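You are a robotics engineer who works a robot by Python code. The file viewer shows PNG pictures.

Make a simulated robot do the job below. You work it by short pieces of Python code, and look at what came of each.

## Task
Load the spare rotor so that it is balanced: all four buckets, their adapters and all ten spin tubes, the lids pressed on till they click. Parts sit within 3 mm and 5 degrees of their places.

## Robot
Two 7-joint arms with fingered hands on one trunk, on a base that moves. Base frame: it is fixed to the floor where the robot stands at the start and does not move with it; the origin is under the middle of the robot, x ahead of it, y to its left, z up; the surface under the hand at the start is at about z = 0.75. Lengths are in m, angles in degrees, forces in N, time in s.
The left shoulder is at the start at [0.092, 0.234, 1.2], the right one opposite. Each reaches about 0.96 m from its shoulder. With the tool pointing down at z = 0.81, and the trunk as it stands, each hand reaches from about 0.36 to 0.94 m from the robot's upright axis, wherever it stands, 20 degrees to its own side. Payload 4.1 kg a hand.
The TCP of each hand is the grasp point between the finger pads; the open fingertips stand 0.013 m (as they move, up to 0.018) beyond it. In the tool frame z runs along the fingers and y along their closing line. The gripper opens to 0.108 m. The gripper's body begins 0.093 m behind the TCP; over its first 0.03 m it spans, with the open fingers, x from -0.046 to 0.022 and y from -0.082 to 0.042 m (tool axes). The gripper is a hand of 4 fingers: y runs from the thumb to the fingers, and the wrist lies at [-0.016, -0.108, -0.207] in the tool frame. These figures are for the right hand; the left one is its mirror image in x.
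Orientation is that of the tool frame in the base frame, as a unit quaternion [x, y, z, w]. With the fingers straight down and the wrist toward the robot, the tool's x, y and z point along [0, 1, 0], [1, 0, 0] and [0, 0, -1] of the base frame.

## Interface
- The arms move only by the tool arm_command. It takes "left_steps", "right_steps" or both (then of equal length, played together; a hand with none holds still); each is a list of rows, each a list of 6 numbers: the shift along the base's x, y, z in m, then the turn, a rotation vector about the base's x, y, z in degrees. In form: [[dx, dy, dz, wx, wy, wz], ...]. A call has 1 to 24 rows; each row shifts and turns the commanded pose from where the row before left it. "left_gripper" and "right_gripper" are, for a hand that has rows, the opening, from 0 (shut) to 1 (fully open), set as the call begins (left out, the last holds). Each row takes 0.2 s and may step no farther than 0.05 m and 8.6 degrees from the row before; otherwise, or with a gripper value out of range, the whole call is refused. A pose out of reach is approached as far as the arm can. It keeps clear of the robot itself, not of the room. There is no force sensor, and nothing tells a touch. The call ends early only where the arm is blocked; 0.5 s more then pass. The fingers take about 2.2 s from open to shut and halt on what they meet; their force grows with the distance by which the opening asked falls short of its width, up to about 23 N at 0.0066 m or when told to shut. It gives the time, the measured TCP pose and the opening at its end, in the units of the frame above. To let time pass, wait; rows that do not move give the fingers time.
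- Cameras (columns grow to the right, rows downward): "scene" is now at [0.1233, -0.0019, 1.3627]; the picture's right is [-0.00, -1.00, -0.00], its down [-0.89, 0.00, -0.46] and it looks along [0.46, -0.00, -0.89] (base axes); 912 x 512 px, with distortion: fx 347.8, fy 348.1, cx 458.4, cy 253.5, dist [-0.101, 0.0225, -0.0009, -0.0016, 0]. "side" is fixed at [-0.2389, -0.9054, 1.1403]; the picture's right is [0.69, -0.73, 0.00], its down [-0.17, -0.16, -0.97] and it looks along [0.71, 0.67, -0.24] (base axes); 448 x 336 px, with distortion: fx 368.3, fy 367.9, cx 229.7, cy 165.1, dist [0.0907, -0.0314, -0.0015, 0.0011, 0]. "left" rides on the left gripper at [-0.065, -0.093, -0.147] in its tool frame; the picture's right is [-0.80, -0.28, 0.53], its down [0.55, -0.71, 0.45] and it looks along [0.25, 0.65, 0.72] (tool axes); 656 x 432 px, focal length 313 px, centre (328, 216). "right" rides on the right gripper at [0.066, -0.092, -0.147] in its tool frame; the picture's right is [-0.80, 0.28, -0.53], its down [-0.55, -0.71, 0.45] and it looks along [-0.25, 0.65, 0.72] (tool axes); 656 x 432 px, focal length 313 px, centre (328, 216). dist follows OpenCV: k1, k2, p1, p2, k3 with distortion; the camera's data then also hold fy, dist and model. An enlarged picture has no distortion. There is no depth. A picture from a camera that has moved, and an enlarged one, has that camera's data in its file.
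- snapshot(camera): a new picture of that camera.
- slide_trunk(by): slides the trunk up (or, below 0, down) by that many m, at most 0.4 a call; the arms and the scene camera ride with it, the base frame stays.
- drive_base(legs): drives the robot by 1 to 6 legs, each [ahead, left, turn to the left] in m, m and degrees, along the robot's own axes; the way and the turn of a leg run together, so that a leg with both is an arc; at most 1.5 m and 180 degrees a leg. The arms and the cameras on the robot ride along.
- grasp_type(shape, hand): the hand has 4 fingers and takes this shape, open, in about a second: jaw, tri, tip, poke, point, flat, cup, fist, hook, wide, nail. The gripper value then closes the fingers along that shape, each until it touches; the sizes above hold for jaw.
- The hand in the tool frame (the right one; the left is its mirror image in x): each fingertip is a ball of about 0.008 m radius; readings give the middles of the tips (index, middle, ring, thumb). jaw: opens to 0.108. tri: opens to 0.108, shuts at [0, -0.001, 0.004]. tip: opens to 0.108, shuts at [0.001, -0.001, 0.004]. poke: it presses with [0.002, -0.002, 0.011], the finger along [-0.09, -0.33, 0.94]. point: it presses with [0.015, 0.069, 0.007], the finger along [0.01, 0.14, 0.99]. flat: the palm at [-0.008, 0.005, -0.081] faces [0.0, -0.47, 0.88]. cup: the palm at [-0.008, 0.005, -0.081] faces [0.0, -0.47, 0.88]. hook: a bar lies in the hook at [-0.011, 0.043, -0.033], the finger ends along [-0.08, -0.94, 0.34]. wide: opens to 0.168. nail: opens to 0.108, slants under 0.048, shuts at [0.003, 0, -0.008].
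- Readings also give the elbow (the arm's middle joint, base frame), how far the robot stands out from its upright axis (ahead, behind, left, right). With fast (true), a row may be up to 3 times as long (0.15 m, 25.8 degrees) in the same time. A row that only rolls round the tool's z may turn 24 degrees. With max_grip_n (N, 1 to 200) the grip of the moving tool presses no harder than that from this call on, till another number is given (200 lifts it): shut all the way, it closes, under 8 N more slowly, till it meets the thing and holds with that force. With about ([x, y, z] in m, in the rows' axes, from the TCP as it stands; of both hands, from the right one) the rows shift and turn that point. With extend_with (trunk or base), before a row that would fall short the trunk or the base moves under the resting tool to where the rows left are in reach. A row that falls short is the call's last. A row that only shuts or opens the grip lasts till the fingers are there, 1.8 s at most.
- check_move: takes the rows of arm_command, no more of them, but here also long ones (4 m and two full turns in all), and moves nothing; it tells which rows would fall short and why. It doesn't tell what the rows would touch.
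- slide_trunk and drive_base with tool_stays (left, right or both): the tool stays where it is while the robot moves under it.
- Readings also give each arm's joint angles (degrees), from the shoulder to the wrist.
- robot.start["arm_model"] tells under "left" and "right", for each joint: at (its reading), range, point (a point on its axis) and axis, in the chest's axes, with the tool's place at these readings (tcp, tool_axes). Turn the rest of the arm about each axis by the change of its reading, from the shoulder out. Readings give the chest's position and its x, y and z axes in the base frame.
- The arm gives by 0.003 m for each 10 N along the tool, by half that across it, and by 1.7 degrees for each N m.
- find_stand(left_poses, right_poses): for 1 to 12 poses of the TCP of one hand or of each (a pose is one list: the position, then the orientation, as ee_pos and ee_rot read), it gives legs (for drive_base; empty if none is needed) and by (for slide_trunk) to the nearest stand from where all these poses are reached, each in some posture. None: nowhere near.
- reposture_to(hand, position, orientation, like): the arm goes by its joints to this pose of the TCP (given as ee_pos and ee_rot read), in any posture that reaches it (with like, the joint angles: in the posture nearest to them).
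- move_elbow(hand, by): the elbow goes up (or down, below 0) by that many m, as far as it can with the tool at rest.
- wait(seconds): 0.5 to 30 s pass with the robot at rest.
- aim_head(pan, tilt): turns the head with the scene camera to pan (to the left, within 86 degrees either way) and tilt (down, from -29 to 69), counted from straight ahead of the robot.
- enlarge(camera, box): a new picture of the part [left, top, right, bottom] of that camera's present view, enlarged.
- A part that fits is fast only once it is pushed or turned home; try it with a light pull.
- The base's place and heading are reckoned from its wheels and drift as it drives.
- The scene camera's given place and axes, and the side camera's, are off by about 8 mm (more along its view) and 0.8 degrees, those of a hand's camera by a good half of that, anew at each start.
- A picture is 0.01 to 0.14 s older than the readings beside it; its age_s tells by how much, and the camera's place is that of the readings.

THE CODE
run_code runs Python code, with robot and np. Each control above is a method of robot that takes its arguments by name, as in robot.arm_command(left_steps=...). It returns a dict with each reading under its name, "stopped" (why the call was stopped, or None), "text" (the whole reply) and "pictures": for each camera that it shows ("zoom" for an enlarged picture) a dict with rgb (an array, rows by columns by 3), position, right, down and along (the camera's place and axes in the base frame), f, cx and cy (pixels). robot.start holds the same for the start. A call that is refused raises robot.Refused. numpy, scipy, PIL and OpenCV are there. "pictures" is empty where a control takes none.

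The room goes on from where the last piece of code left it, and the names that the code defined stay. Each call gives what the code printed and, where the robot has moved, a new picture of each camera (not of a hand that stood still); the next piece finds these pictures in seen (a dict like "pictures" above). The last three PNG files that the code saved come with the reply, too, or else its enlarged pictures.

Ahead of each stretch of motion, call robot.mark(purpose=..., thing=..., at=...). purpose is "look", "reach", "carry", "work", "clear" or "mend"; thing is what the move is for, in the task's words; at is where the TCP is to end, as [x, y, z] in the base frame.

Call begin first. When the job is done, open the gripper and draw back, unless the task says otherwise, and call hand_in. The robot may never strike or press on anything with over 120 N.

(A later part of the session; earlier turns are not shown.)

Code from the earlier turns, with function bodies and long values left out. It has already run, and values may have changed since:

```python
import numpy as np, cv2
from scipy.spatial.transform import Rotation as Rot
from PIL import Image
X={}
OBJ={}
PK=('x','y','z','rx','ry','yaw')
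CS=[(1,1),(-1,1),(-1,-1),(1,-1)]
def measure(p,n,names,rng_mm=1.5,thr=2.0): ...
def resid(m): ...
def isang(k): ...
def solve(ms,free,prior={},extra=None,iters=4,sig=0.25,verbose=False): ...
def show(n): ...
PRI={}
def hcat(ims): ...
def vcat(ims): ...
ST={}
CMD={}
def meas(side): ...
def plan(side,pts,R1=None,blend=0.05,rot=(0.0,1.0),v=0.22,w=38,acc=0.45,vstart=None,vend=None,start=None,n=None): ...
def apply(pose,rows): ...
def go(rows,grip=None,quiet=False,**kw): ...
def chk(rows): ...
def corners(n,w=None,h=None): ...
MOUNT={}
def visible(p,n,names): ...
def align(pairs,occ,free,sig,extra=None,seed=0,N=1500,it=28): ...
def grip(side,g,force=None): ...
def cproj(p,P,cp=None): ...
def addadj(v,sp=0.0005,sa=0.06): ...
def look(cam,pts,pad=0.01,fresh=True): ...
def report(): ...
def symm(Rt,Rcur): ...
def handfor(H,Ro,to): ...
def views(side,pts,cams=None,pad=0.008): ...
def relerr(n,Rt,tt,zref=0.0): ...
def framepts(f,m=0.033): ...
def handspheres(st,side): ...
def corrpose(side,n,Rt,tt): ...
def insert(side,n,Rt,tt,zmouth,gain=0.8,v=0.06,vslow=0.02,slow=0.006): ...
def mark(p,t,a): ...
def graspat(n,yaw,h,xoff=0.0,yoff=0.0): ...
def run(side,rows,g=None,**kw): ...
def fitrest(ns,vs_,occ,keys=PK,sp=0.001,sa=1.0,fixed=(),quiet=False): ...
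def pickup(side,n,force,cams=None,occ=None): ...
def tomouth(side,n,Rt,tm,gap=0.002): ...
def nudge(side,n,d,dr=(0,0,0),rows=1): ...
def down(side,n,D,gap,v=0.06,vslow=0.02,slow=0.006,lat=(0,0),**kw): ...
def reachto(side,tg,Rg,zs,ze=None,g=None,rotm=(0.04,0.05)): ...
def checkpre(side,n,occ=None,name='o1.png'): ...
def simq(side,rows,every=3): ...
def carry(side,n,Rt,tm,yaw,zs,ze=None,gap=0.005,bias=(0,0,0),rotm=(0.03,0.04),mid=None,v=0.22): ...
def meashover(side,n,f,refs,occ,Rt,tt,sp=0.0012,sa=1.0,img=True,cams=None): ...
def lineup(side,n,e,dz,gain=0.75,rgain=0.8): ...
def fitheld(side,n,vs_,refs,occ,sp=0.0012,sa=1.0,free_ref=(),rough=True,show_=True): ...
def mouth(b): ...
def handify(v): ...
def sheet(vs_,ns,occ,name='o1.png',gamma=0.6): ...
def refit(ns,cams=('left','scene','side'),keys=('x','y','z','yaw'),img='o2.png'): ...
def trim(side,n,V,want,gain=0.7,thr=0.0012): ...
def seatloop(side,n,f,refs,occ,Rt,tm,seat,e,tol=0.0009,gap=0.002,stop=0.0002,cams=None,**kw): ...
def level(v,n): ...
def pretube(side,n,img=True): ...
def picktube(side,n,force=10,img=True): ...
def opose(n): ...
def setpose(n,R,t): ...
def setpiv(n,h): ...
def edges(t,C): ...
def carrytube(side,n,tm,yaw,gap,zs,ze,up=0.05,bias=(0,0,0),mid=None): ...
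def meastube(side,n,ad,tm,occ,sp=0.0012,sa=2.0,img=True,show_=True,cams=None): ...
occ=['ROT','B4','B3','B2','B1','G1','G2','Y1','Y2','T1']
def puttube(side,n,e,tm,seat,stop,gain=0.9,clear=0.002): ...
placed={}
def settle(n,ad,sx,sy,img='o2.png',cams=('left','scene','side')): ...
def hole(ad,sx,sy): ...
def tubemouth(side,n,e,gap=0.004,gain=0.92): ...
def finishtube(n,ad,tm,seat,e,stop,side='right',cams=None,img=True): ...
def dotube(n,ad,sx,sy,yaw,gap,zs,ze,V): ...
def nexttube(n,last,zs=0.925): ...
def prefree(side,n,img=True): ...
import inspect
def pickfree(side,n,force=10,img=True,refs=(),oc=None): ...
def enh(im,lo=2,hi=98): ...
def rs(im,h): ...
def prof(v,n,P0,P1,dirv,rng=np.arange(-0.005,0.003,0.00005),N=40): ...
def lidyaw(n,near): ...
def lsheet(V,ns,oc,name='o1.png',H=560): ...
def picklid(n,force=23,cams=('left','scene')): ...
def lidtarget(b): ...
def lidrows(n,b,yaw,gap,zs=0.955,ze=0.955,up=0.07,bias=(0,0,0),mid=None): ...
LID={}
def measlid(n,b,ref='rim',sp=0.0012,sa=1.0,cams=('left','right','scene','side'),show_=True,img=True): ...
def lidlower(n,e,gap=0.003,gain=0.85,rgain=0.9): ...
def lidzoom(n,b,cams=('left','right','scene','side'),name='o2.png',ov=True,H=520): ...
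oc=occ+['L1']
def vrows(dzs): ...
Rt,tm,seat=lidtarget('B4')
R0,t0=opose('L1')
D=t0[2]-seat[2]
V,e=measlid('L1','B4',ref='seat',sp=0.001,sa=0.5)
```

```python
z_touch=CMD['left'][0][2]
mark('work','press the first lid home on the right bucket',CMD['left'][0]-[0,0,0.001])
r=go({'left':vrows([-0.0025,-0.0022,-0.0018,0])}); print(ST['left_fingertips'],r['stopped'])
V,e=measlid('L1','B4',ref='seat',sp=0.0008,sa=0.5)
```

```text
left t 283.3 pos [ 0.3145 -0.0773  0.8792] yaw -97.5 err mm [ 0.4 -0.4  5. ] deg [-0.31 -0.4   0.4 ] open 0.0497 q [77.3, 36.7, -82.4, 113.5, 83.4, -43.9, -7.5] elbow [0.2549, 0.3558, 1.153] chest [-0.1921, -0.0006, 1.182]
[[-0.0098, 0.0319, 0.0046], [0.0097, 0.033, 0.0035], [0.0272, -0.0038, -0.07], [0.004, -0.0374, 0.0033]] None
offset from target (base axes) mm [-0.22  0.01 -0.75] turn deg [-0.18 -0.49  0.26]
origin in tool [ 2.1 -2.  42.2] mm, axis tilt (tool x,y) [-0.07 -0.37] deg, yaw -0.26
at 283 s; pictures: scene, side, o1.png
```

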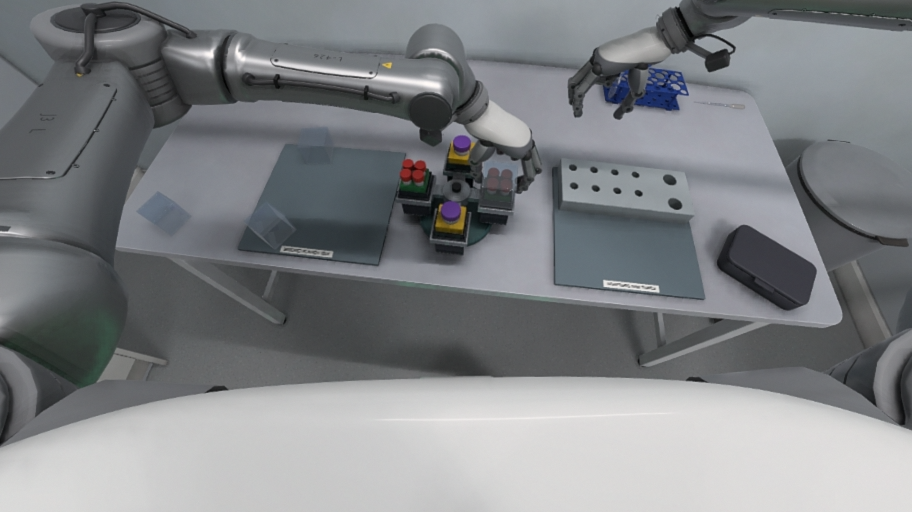

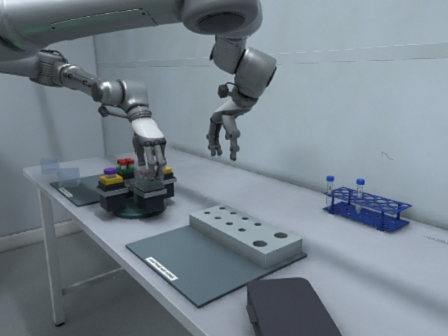

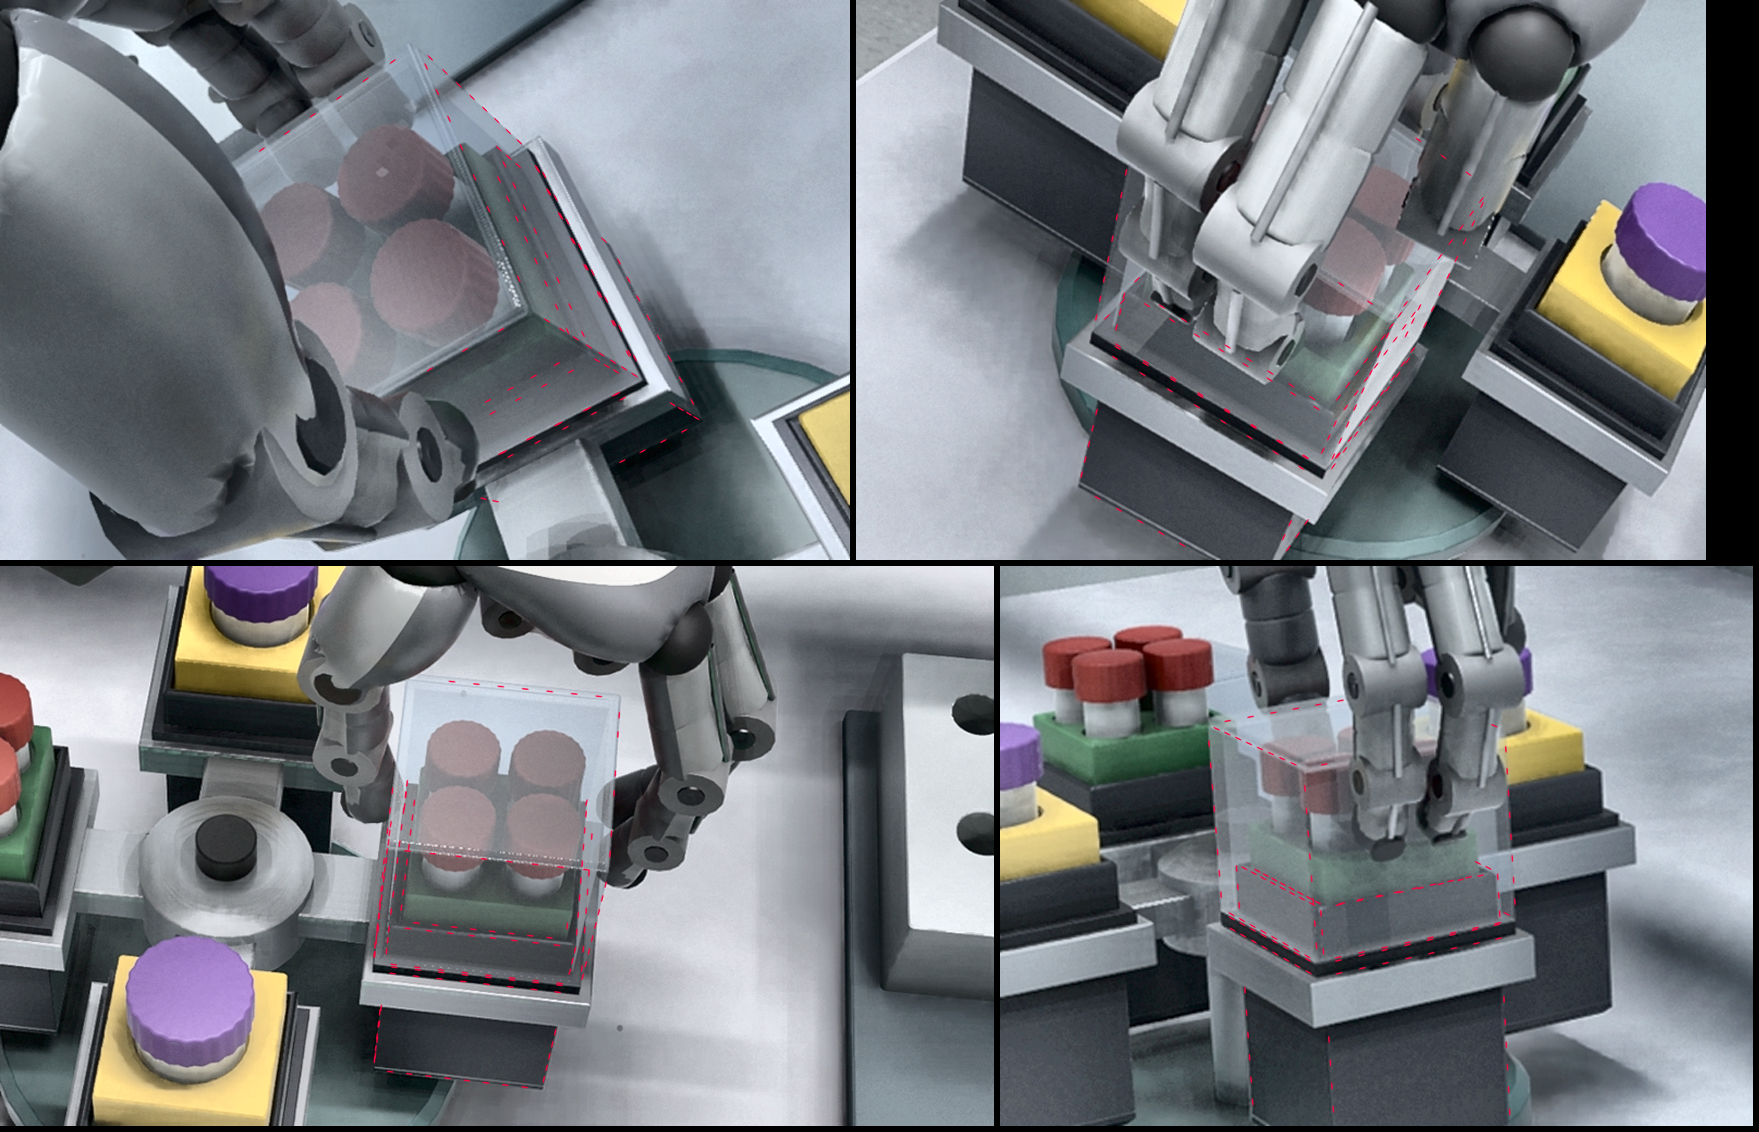

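```python
r=go({'left':vrows([-0.002,-0.0016,0])}); print(ST['left_fingertips'],r['stopped'])
V,e=measlid('L1','B4',ref='seat',sp=0.0008,sa=0.5)
```

```text
left t 284.4 pos [ 0.314  -0.0774  0.8795] yaw -97.6 err mm [-0.1 -0.5  8.9] deg [-0.43 -0.39  0.29] open 0.0494 q [77.1, 36.7, -82.4, 113.3, 83.5, -43.8, -7.9] elbow [0.2537, 0.3578, 1.1499] chest [-0.1943, -0.0001, 1.182]
[[-0.0098, 0.0319, 0.0046], [0.0097, 0.033, 0.0035], [0.0272, -0.0038, -0.07], [0.0049, -0.037, 0.0025]] None
offset from target (base axes) mm [-0.24  0.03 -0.74] turn deg [-0.12 -0.48  0.26]
origin in tool [ 2.5 -2.3 42.4] mm, axis tilt (tool x,y) [-0.04 -0.2 ] deg, yaw -0.15
at 284 s; pictures: scene, side, o1.png
```

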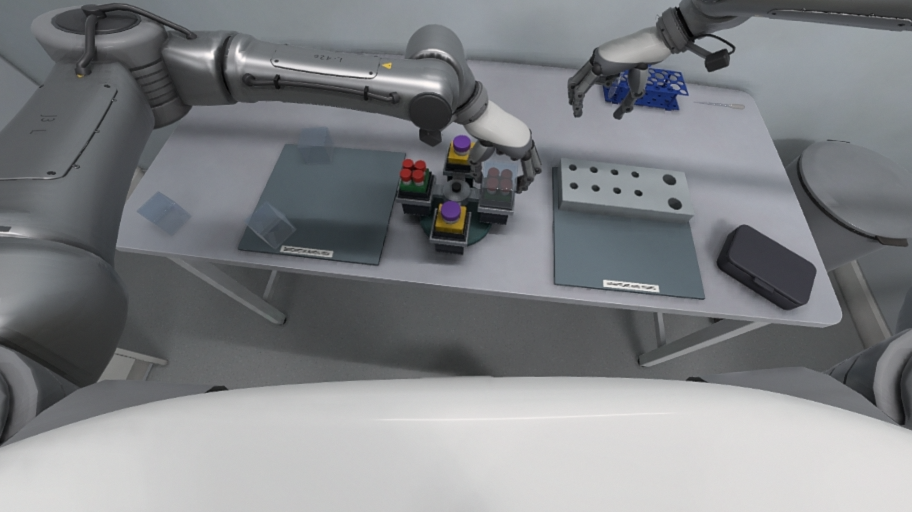

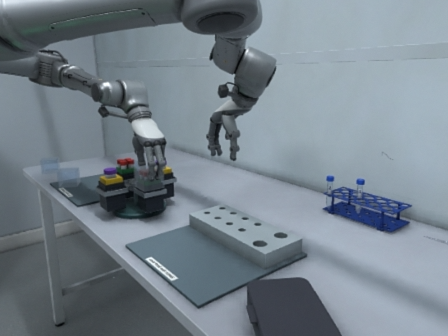

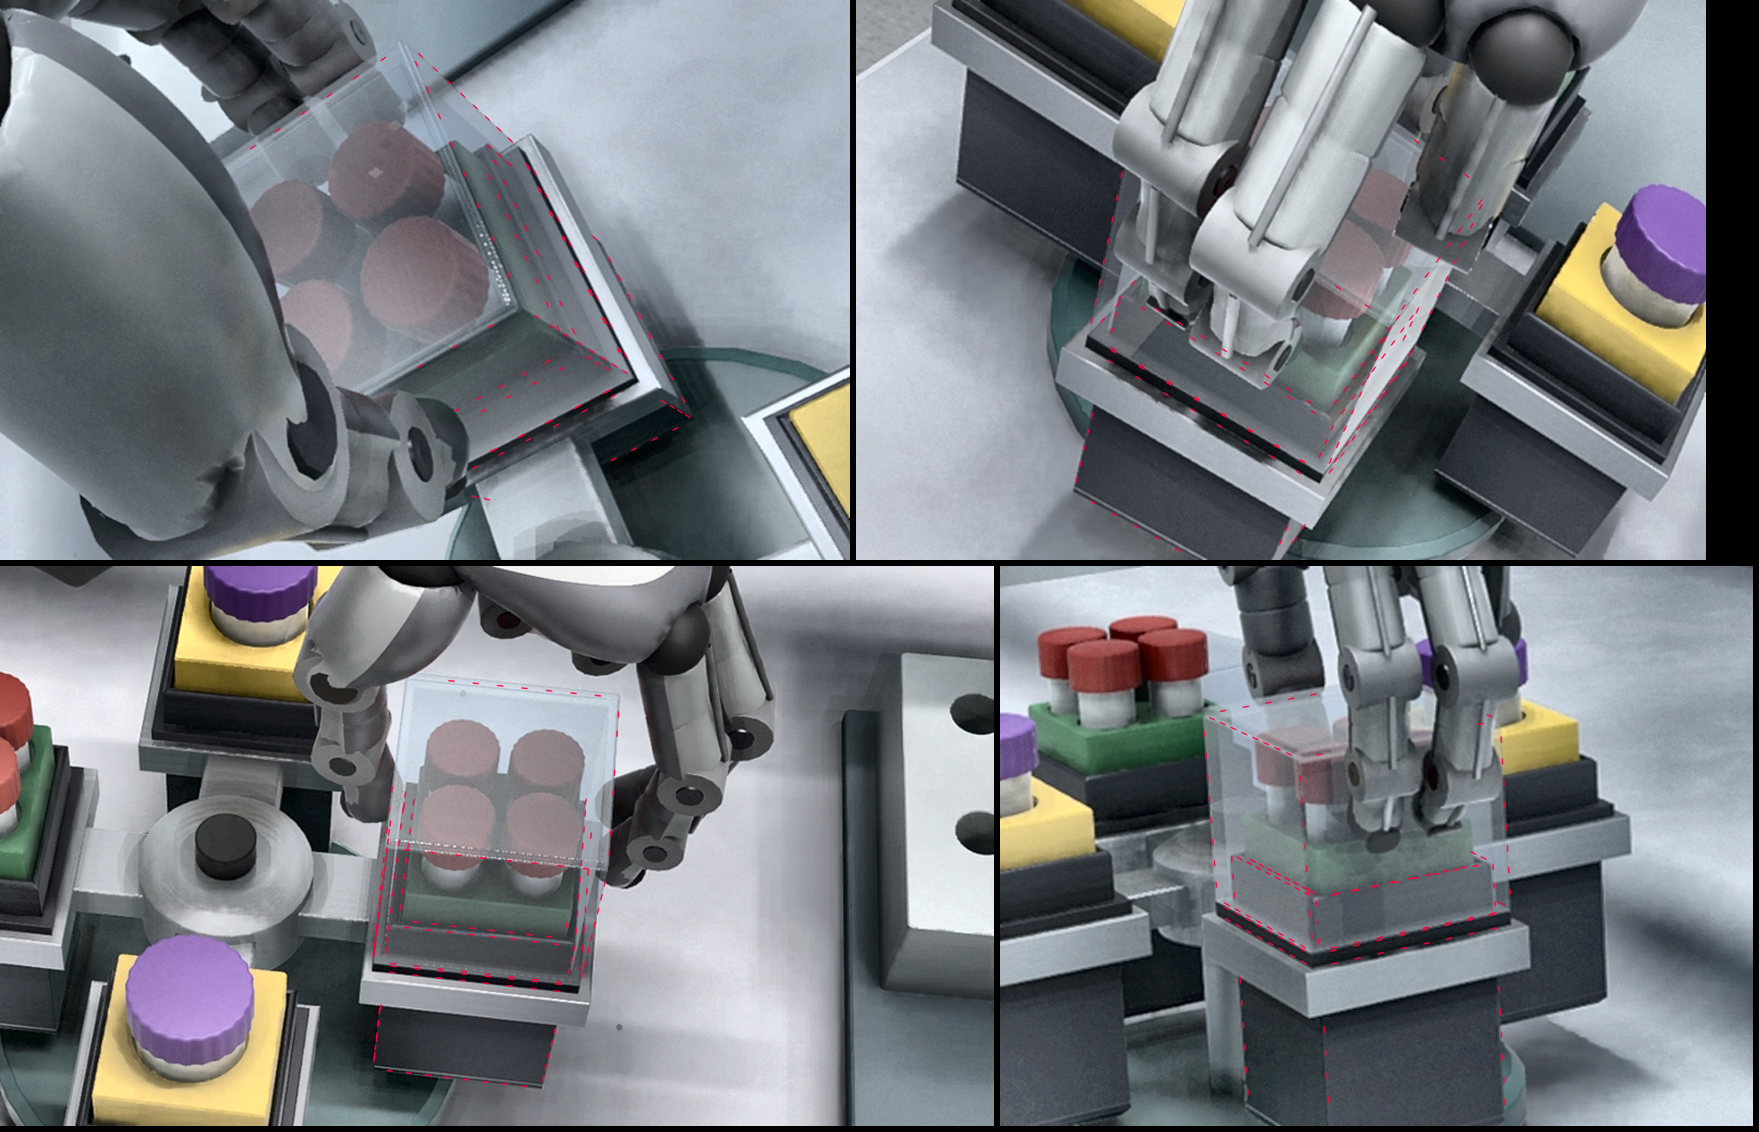

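```python
def bview(b,cams=('side','right','scene')):
    R,t=opose(b); pts=np.array([(a*0.033,c*0.033,z) for a,c in CS for z in (0.0,0.08)])@R.T+t
    return pts,[look(c,pts,0.002) for c in cams]
def bucketlift(b,pts,cams=('side','right','scene')):
    """how far the bucket stands above its rest, by its lower part"""
    W=[look(c,pts,0.002) for c in cams]; z0=X[b+'.z']; oc=[m for m in occ if OBJ[m]!='lid']
    for v in W:
        if v['cam']!='side':
            a=addadj(v,0.0008,0.1); align([(v,r) for r in oc if r=='ROT' or (OBJ[r]=='bucket' and r!=b)],oc,a[:3],[0.0012]*3,N=600,it=18)
    X[b+'.z']=z0+0.0015
    align([(v,b) for v in W],oc,[b+'.z'],[0.002]); dz=X[b+'.z']-z0; X[b+'.z']=z0
    print('bucket above its rest, mm',round(dz*1e3,2)); return W,dz
bp,W0=bview('B4')
mark('work','light pull on the first lid to check that it holds',meas('left')[0]+[0,0,0.003])
r=go({'left':vrows([0.004,0.004,0.0028,0.0017])}); print(ST['left_fingertips'],r['stopped'])
W1,dz=bucketlift('B4',bp)
Image.fromarray(vcat([hcat([rs(w['rgb'],440) for w in W[:2]]) for W in (W0,W1)])).save('o1.png')
```

```text
left t 285.7 pos [ 0.3125 -0.0762  0.8801] yaw -97.6 err mm [-1.6  0.7 -3. ] deg [-0.4  -0.05  0.29] open 0.0493 q [77.4, 36.9, -82.1, 113.9, 84.0, -44.2, -7.6] elbow [0.2556, 0.3582, 1.1511] chest [-0.1916, -0.0023, 1.1819]
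[[-0.009, 0.0333, 0.0042], [0.0097, 0.033, 0.0035], [0.0272, -0.0038, -0.07], [0.0038, -0.0366, 0.0029]] None
bucket above its rest, mm 0.31
at 286 s; pictures: scene, left, side, o1.png
```

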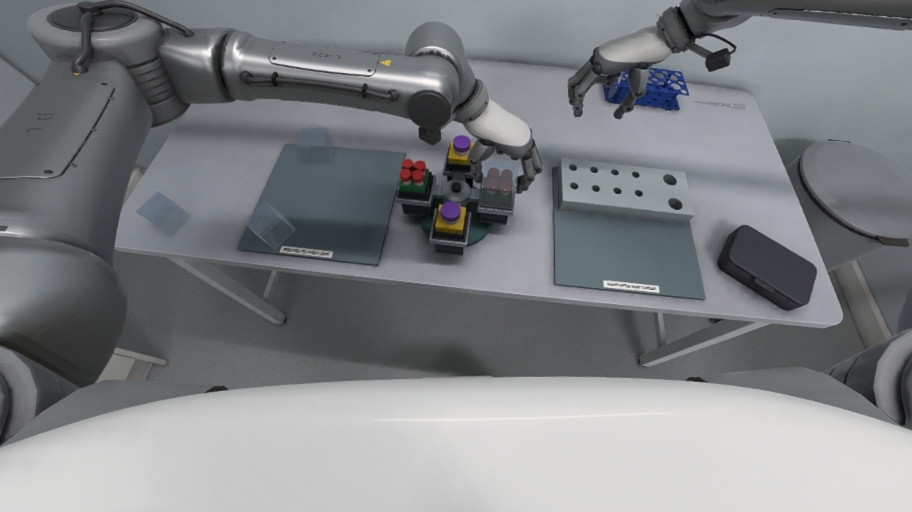

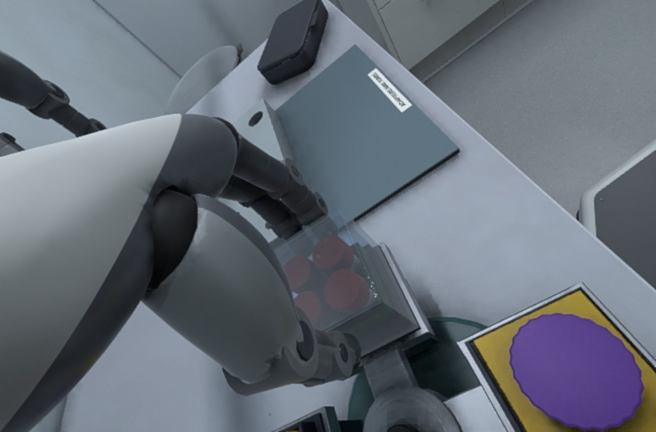

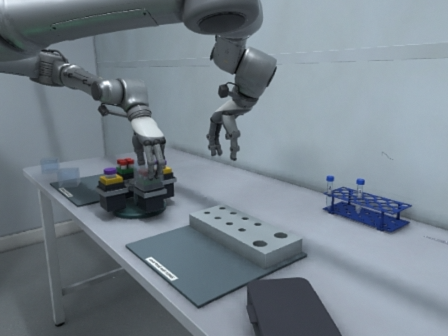

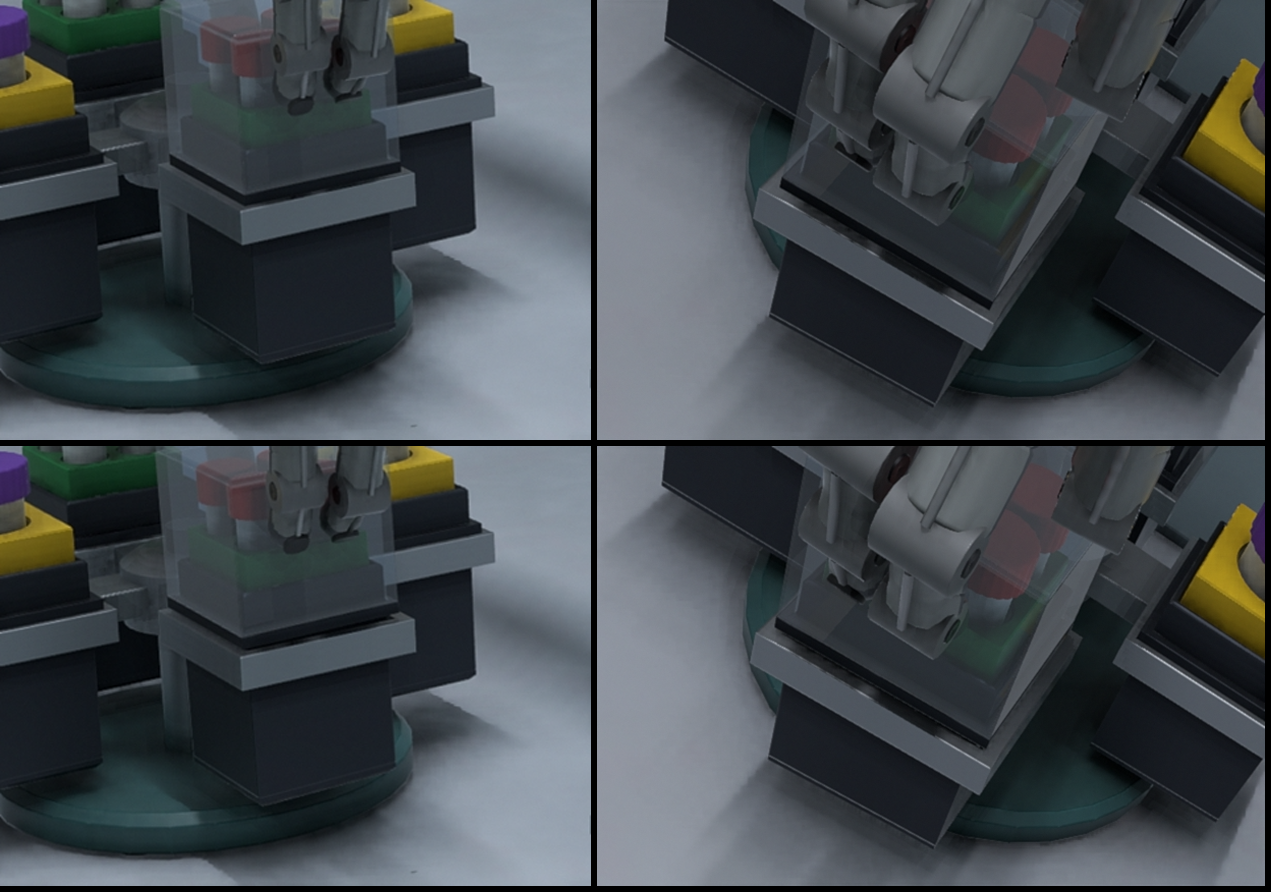

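```python
def flangeview(b,cams=('side','right','scene','left'),H=460,name='o1.png'):
    R,t=opose(b); pts=np.array([(a*0.031,c*0.031,z) for a,c in CS for z in (0.052,0.072)])@R.T+t
    W=[look(c,pts,0.0) for c in cams]; ims=[]
    for w in W:
        im=w['rgb']
        if w['cam'] in('side','scene'):
            uv=cproj(w,pts); lo=np.maximum(uv.min(0)-15,0).astype(int); hi=(uv.max(0)+15).astype(int); im=im[lo[1]:hi[1],lo[0]:hi[0]]
        ims.append(rs((255*(im/255.)**0.55).astype(np.uint8),H))
    Image.fromarray(vcat([hcat(ims[i:i+2]) for i in range(0,len(ims),2)])).save(name); return W
W=flangeview('B4')
```

```text
at 286 s; pictures: o1.png
```

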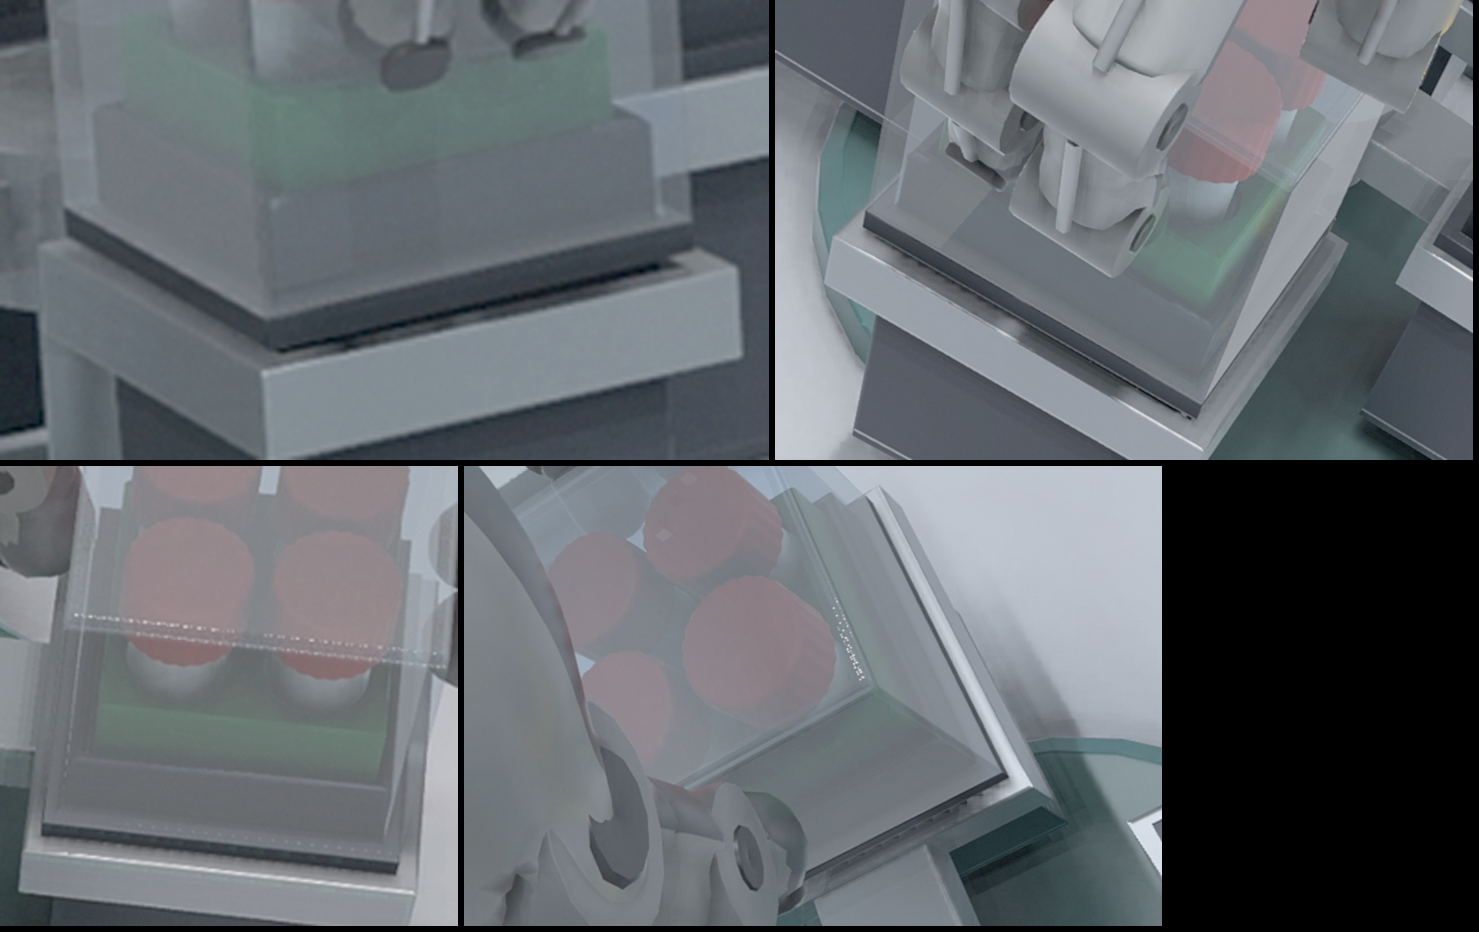

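```python
AD={'B4':'G2','B3':'G1','B2':'Y1','B1':'Y2'}
def fitpair(n,b,cams=('left','right','scene','side'),keep=False,img=True):
    save={k:X[k] for k in X if k.startswith(b+'.')}; t0=opose(b)[1]
    R,t=opose(b); pts=np.array([(a*0.033,c*0.033,z) for a,c in CS for z in (0.0,0.118)])@R.T+t
    W=[look(c,pts,0.003) for c in cams]
    inside=[AD[b]]+[m for m in placed if placed[m][0]==AD[b]]
    oc=[m for m in occ if m!=n]+[n]; fixed=[m for m in occ if m not in inside+[b,n] and OBJ[m]!='lid']; adj=[]
    for v in W:
        if v['cam']!='side':
            a=addadj(v,0.0008,0.1); adj+=a; align([(v,r) for r in fixed],oc,a[:3],[0.0012]*3,N=600,it=18)
    setpiv(b,0.06)
    fo=[o+'.'+k for o in (b,n) for k in PK]
    for o in (b,n):
        f_=[o+'.'+k for k in PK]; align([(v,o) for v in W],oc,f_,[0.9 if isang(k) else 0.0009 for k in f_],N=2500,it=30)
    pr=dict(PRI)
    for k in fo: pr[k]=(X[k],1.0 if isang(k) else 0.001)
    for rg in (0.7,0.5,0.4):
        ms=[]
        for v in W:
            for o in [b,n]+fixed:
                m=measure(v,o,oc,rg*(0.7 if v['cam'] in MOUNT else 1))
                if m: m['k']=0.3; ms.append(m)
        solve(ms,fo+adj,pr,iters=2,sig=rg*0.35)
    setpiv(b,0.)
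    Rb,tb=opose(b); Rl,tl=opose(n); rel=Rb.T@(tl-tb)-[0,0,X['bucket:zf1']]
    ra=np.degrees(Rot.from_matrix(Rb.T@symm(Rl,Rb)).as_rotvec())
    fl=np.array([(a*0.03,c*0.03,X['bucket:zf0']) for a,c in CS])@Rb.T+tb
    print('lid on bucket mm',(rel*1e3).round(2),'deg',ra.round(2),'| flange corners over frame mm',((fl[:,2]-X['ROT.z']-X['rotor:z1'])*1e3).round(1),'bucket tilt',np.degrees(np.cross([0,0,1.],Rb[:,2])).round(2))
    if img: lsheet(W,[n,b],oc,'o1.png',520)
    if not keep: X.update(save)
    return W
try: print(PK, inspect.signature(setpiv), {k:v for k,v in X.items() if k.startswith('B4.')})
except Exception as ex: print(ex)
W=fitpair('L1','B4')
print(show('B4'))
```

```text
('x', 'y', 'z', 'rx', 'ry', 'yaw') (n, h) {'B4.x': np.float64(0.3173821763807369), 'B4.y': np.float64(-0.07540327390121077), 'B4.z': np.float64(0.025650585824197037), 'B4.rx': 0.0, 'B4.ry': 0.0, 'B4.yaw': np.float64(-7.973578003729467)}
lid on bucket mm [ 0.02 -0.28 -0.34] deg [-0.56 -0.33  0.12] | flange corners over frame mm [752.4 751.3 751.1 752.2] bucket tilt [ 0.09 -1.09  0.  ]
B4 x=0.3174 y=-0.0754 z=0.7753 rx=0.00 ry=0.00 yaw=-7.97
at 286 s; pictures: o1.png
```

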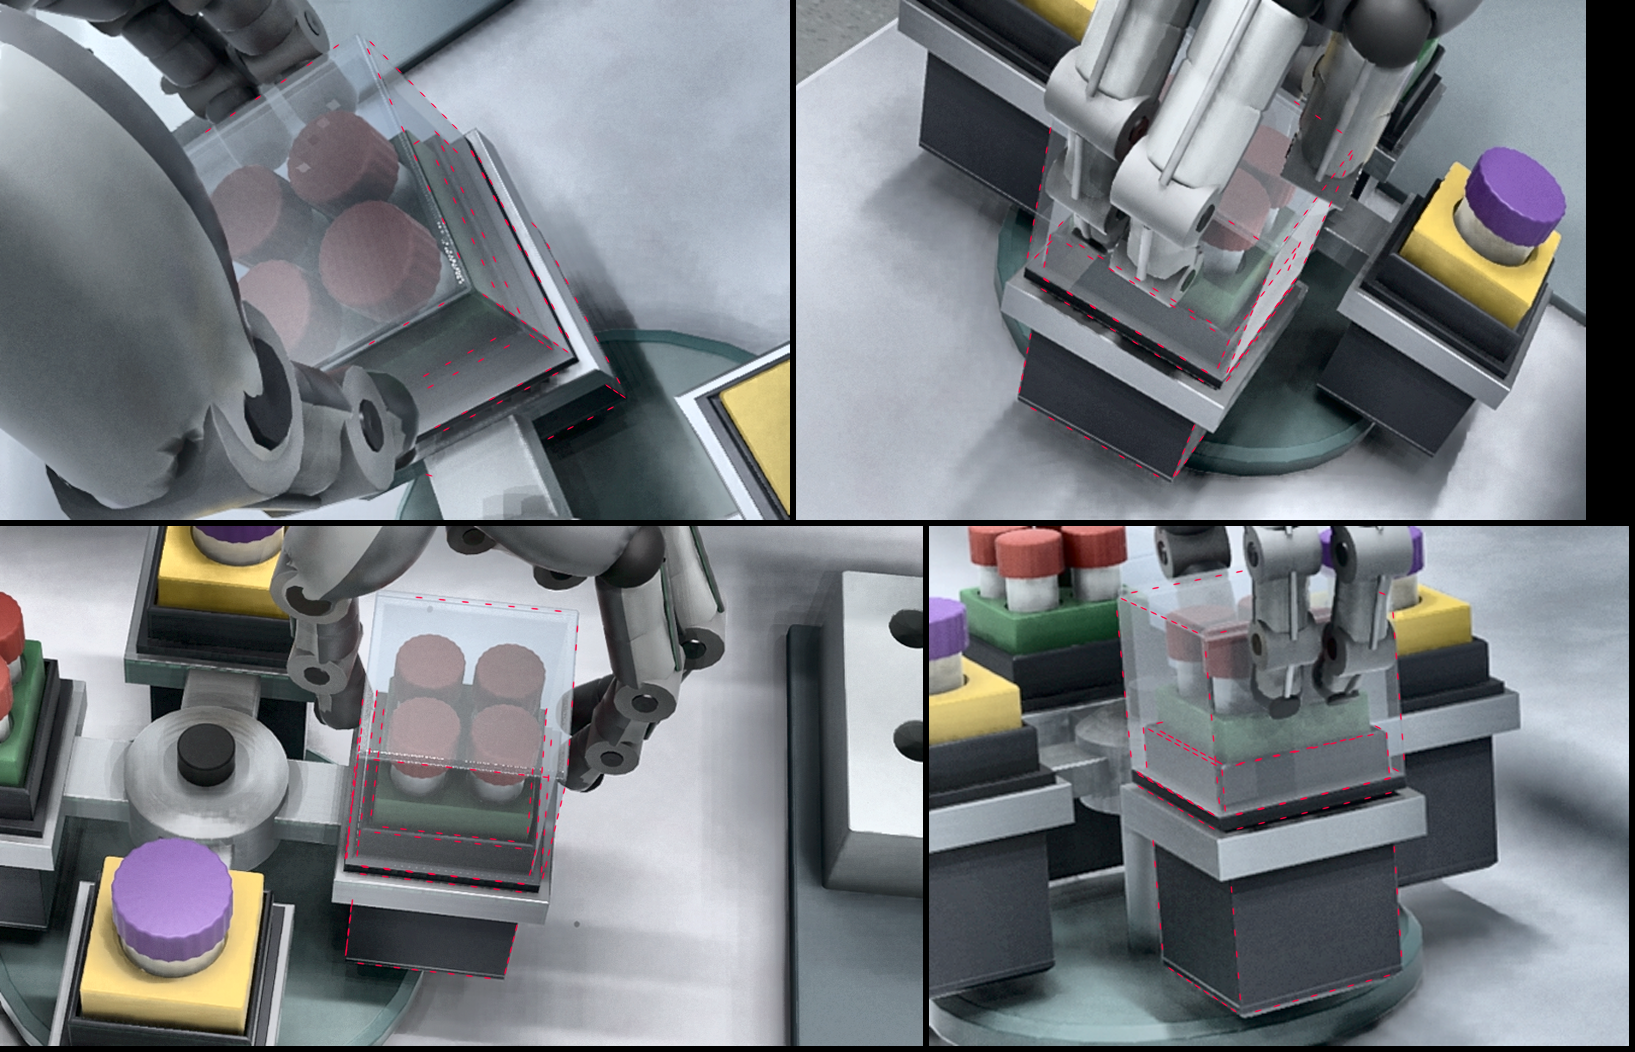

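```python
def lidrelease(n,b,dz):
    go({'left':vrows([-dz*0.6,-dz*0.4])})
    mark('clear','lid on its bucket',CMD['left'][0]+[0,0,0.06])
    grip('left',0.079/0.108)
    Rt,tm,seat=lidtarget(b); setpose(n,Rt,seat-[0,0,0.0004]); LID[b]=n
    if n not in occ: occ.append(n)
def lidreachrows(n,near,zs=0.945,ze=0.90):
    yw=lidyaw(n,near); tg,Rg=graspat(n,yw,0.040,0.001,-0.001); p0=CMD['left'][0]
    rows=plan('left',[[p0[0],p0[1],zs],[tg[0],tg[1],ze],tg],Rg,blend=[(0.035,0.07),(0.08,min(0.06,(ze-tg[2])*0.55))],rot=('m',0.04,0.05),vend=(0.07,0.015),vstart=(0.1,0.01))
    P=CMD['left']; worst=1
    for r in rows:
        for u in range(4):
            P=apply(P,[r/4])
            for tp in ([0,0.047,0.0125],[0,-0.047,0.0125]):
                o=P[0]+P[1]@np.array(tp)
                if np.linalg.norm(P[0][:2]-p0[:2])>0.003:
                    for bb in ('B1','B2','B3','B4'):
                        if np.linalg.norm(o[:2]-opose(bb)[1][:2])<0.062: worst=min(worst,o[2]-0.8925)
    print('yaw',yw,'rows',len(rows),'least fingertip clearance mm',round(worst*1e3,1),chk({'left':rows[:24]}).split('\n')[0]); return rows,tg,worst
lidrelease('L1','B4',0.0033)
rows,tg,worst=lidreachrows('L2',-90); simq('left',rows)
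if worst>0.006:
    mark('reach','second clear lid',tg); run('left',rows)
    V=checkpre('left','L2',name=None); lsheet([V[0],look('scene',corners('L2'),0.02)],['L2'],['L2'],'o2.png')
    W=fitpair('L1','B4',cams=('right','scene','side'),keep=False)
```

```text
left t 286.6 pos [ 0.3129 -0.0767  0.8796] yaw -97.6 err mm [-1.2  0.2 -0.2] deg [-0.4  -0.05  0.29] open 0.0493 q [77.2, 36.8, -82.1, 113.6, 83.9, -44.1, -7.8] elbow [0.2536, 0.3569, 1.1526] chest [-0.1919, -0.0022, 1.182]
t 288.0 open 0.0784 [[-0.0096, 0.0469, 0.0038], [0.0089, 0.0474, 0.004], [0.0266, -0.0078, -0.0606], [0.0052, -0.0477, 0.0019]] [ 0.3127 -0.0765  0.8796]
yaw -87.5053997644302 rows 16 least fingertip clearance mm 17.3 every row is in reach
0 [ 0.3141 -0.0769  0.8904] [ 78.  37. -82. 113.  86. -45.  -9.] 0.0
3 [ 0.346  -0.0081  0.9371] [ 79.  47. -77. 114.  98. -49. -18.] 0.0
6 [0.3993 0.107  0.924 ] [ 74.  57. -73. 107. 109. -53. -37.] 0.0
9 [0.4526 0.222  0.9109] [ 70.  61. -69.  92. 118. -60. -55.] 0.0
12 [0.4963 0.3165 0.8563] [ 65.  57. -67.  70. 121. -67. -72.] 0.0
15 [0.4968 0.3175 0.7978] [ 62.  53. -67.  65. 120. -65. -77.] 0.0001
left t 292.4 pos [0.4927 0.3165 0.7971] yaw -87.0 err mm [-4.1 -1.  -0.7] deg [-0.34 -0.12  0.48] open 0.0779 q [61.6, 54.2, -67.0, 67.5, 119.8, -64.3, -75.3] elbow [0.1796, 0.4802, 1.115] chest [-0.1916, 0.0, 1.1784]
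adj [0.14 1.86 2.46]
true in-hand origin in tool [ 4.8 -0.2 41.8] mm, axis tilt (tool x,y) [0.11 0.35] deg, yaw -0.48
lid on bucket mm [-0.01  0.18 -1.27] deg [ 0.21  0.22 -0.01] | flange corners over frame mm [750.1 749.9 749.8 749.9] bucket tilt [ 0.13 -0.2   0.  ]
at 292 s; pictures: scene, left, side, o2.png, o1.png
```

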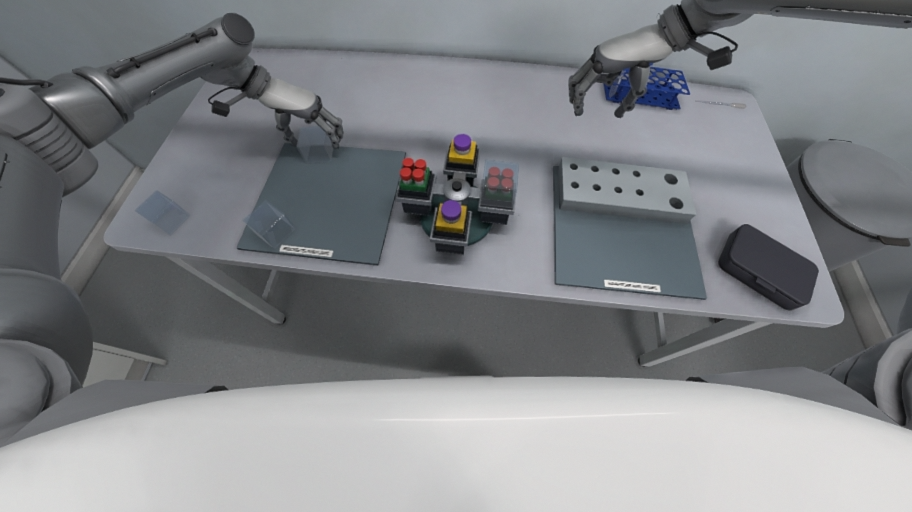

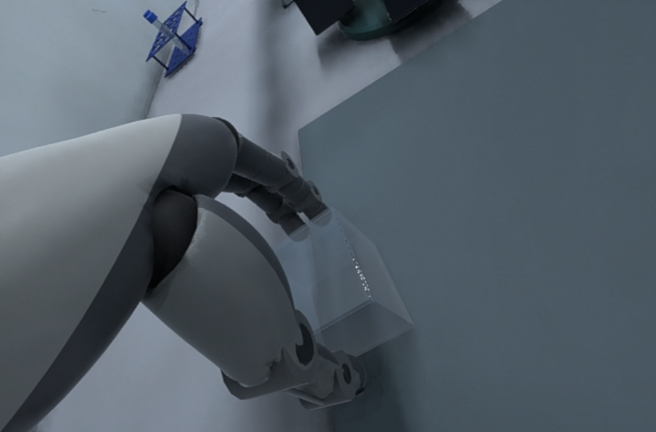

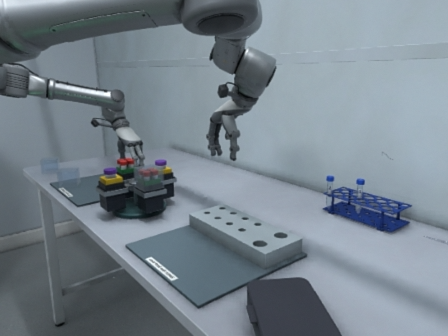

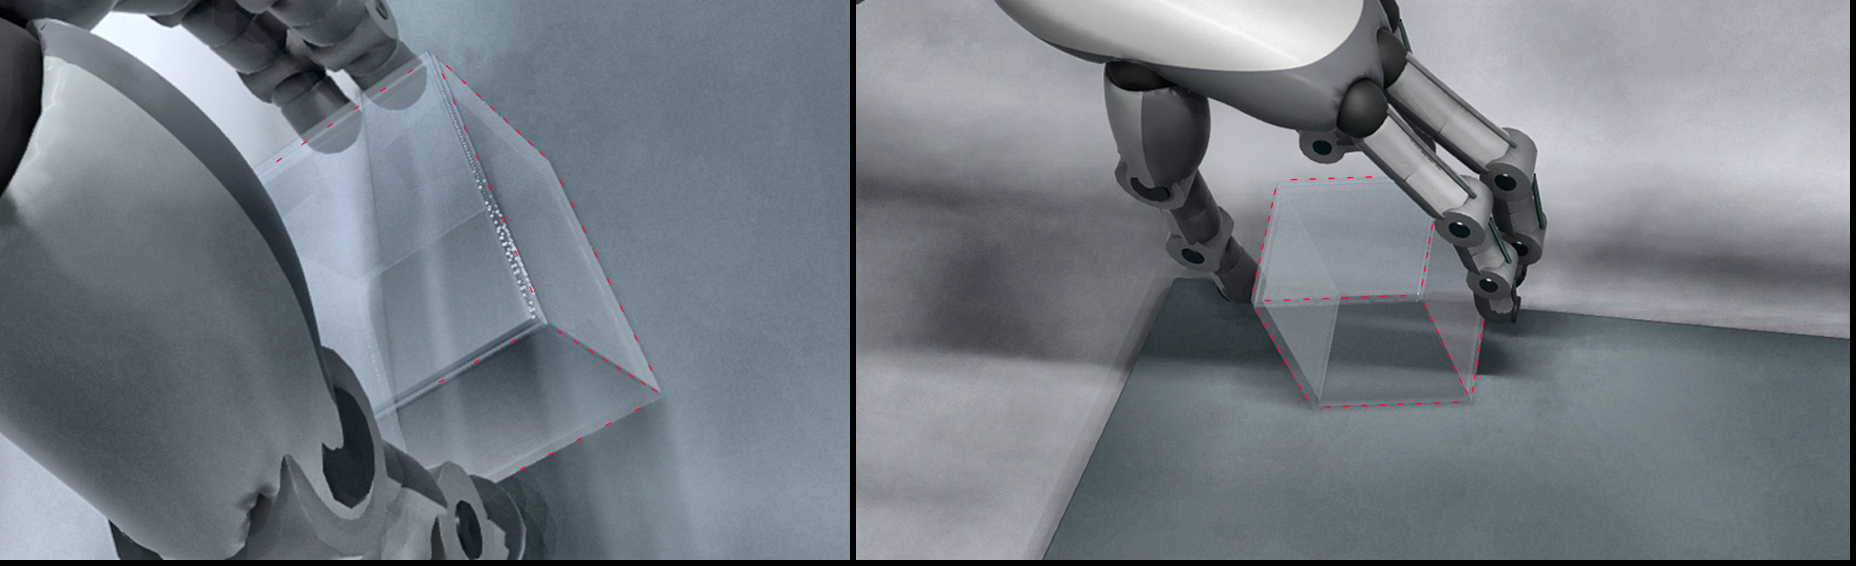

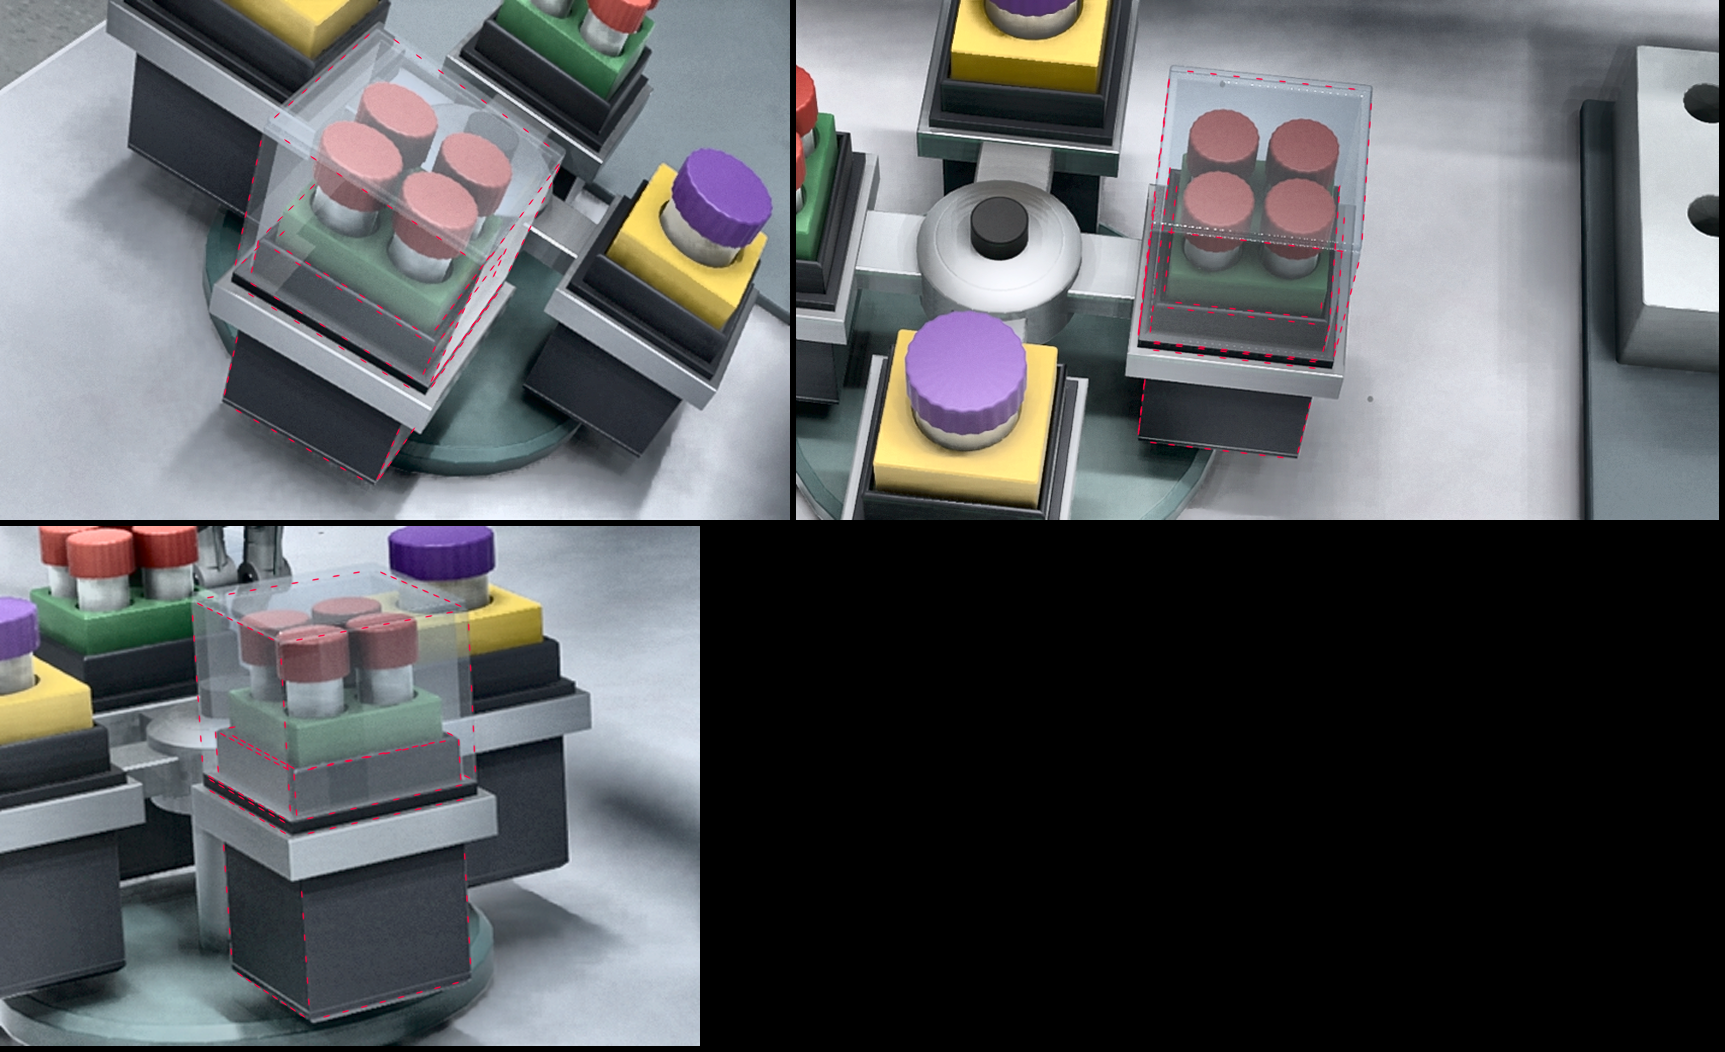

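```python
print(X['ROT.z'],X['rotor:z1'])
V=picklid('L2')
rows,worst=lidrows('L2','B1',-98,0.041,zs=0.95,ze=0.95); simq('left',rows)
```

```text
0.0 0.08303892202672468
t 294.1 open 0.0515 [[-0.0091, 0.0341, 0.0037], [0.0098, 0.0349, 0.0036], [0.0274, -0.0071, -0.0655], [0.0026, -0.0349, 0.0034]] [0.4925 0.3167 0.7971]
left: L2 n44/44 0.06  adj [ 0.1   0.44 -0.18 -0.    0.   -0.  ]
scene: L2 n49/53 0.15  adj [ 0.07 -0.14 -0.02 -0.   -0.01 -0.02]
sd {'x': 0.72, 'y': 0.73, 'z': 0.75, 'rx': 0.24, 'ry': 0.18, 'yaw': 0.16}
origin in tool [ 4.4 -0.2 38.3] mm, axis tilt (tool x,y) [0.51 1.04] deg, yaw 0.49
L2 x=0.4970 y=0.3174 z=0.7586 rx=0.67 ry=0.44 yaw=3.47
rows 14 least clearance mm 16.0 every row is in reach
0 [0.4968 0.3175 0.8083] [ 62.  54. -67.  67. 120. -66. -75.] 0.0001
3 [0.4943 0.3092 0.9185] [ 70.  60. -66.  74. 123. -71. -68.] 0.0
6 [0.4604 0.1965 0.95  ] [ 74.  59. -68.  91. 120. -64. -54.] 0.0
9 [0.4234 0.0736 0.95  ] [ 78.  51. -71. 100. 113. -57. -41.] 0.0
12 [ 0.3984 -0.0093  0.9384] [ 80.  44. -75. 102. 107. -52. -32.] 0.0
13 [ 0.3983 -0.0097  0.9304] [ 80.  43. -75. 102. 106. -51. -32.] 0.0001
at 294 s; pictures: scene, left, side, o1.png
```

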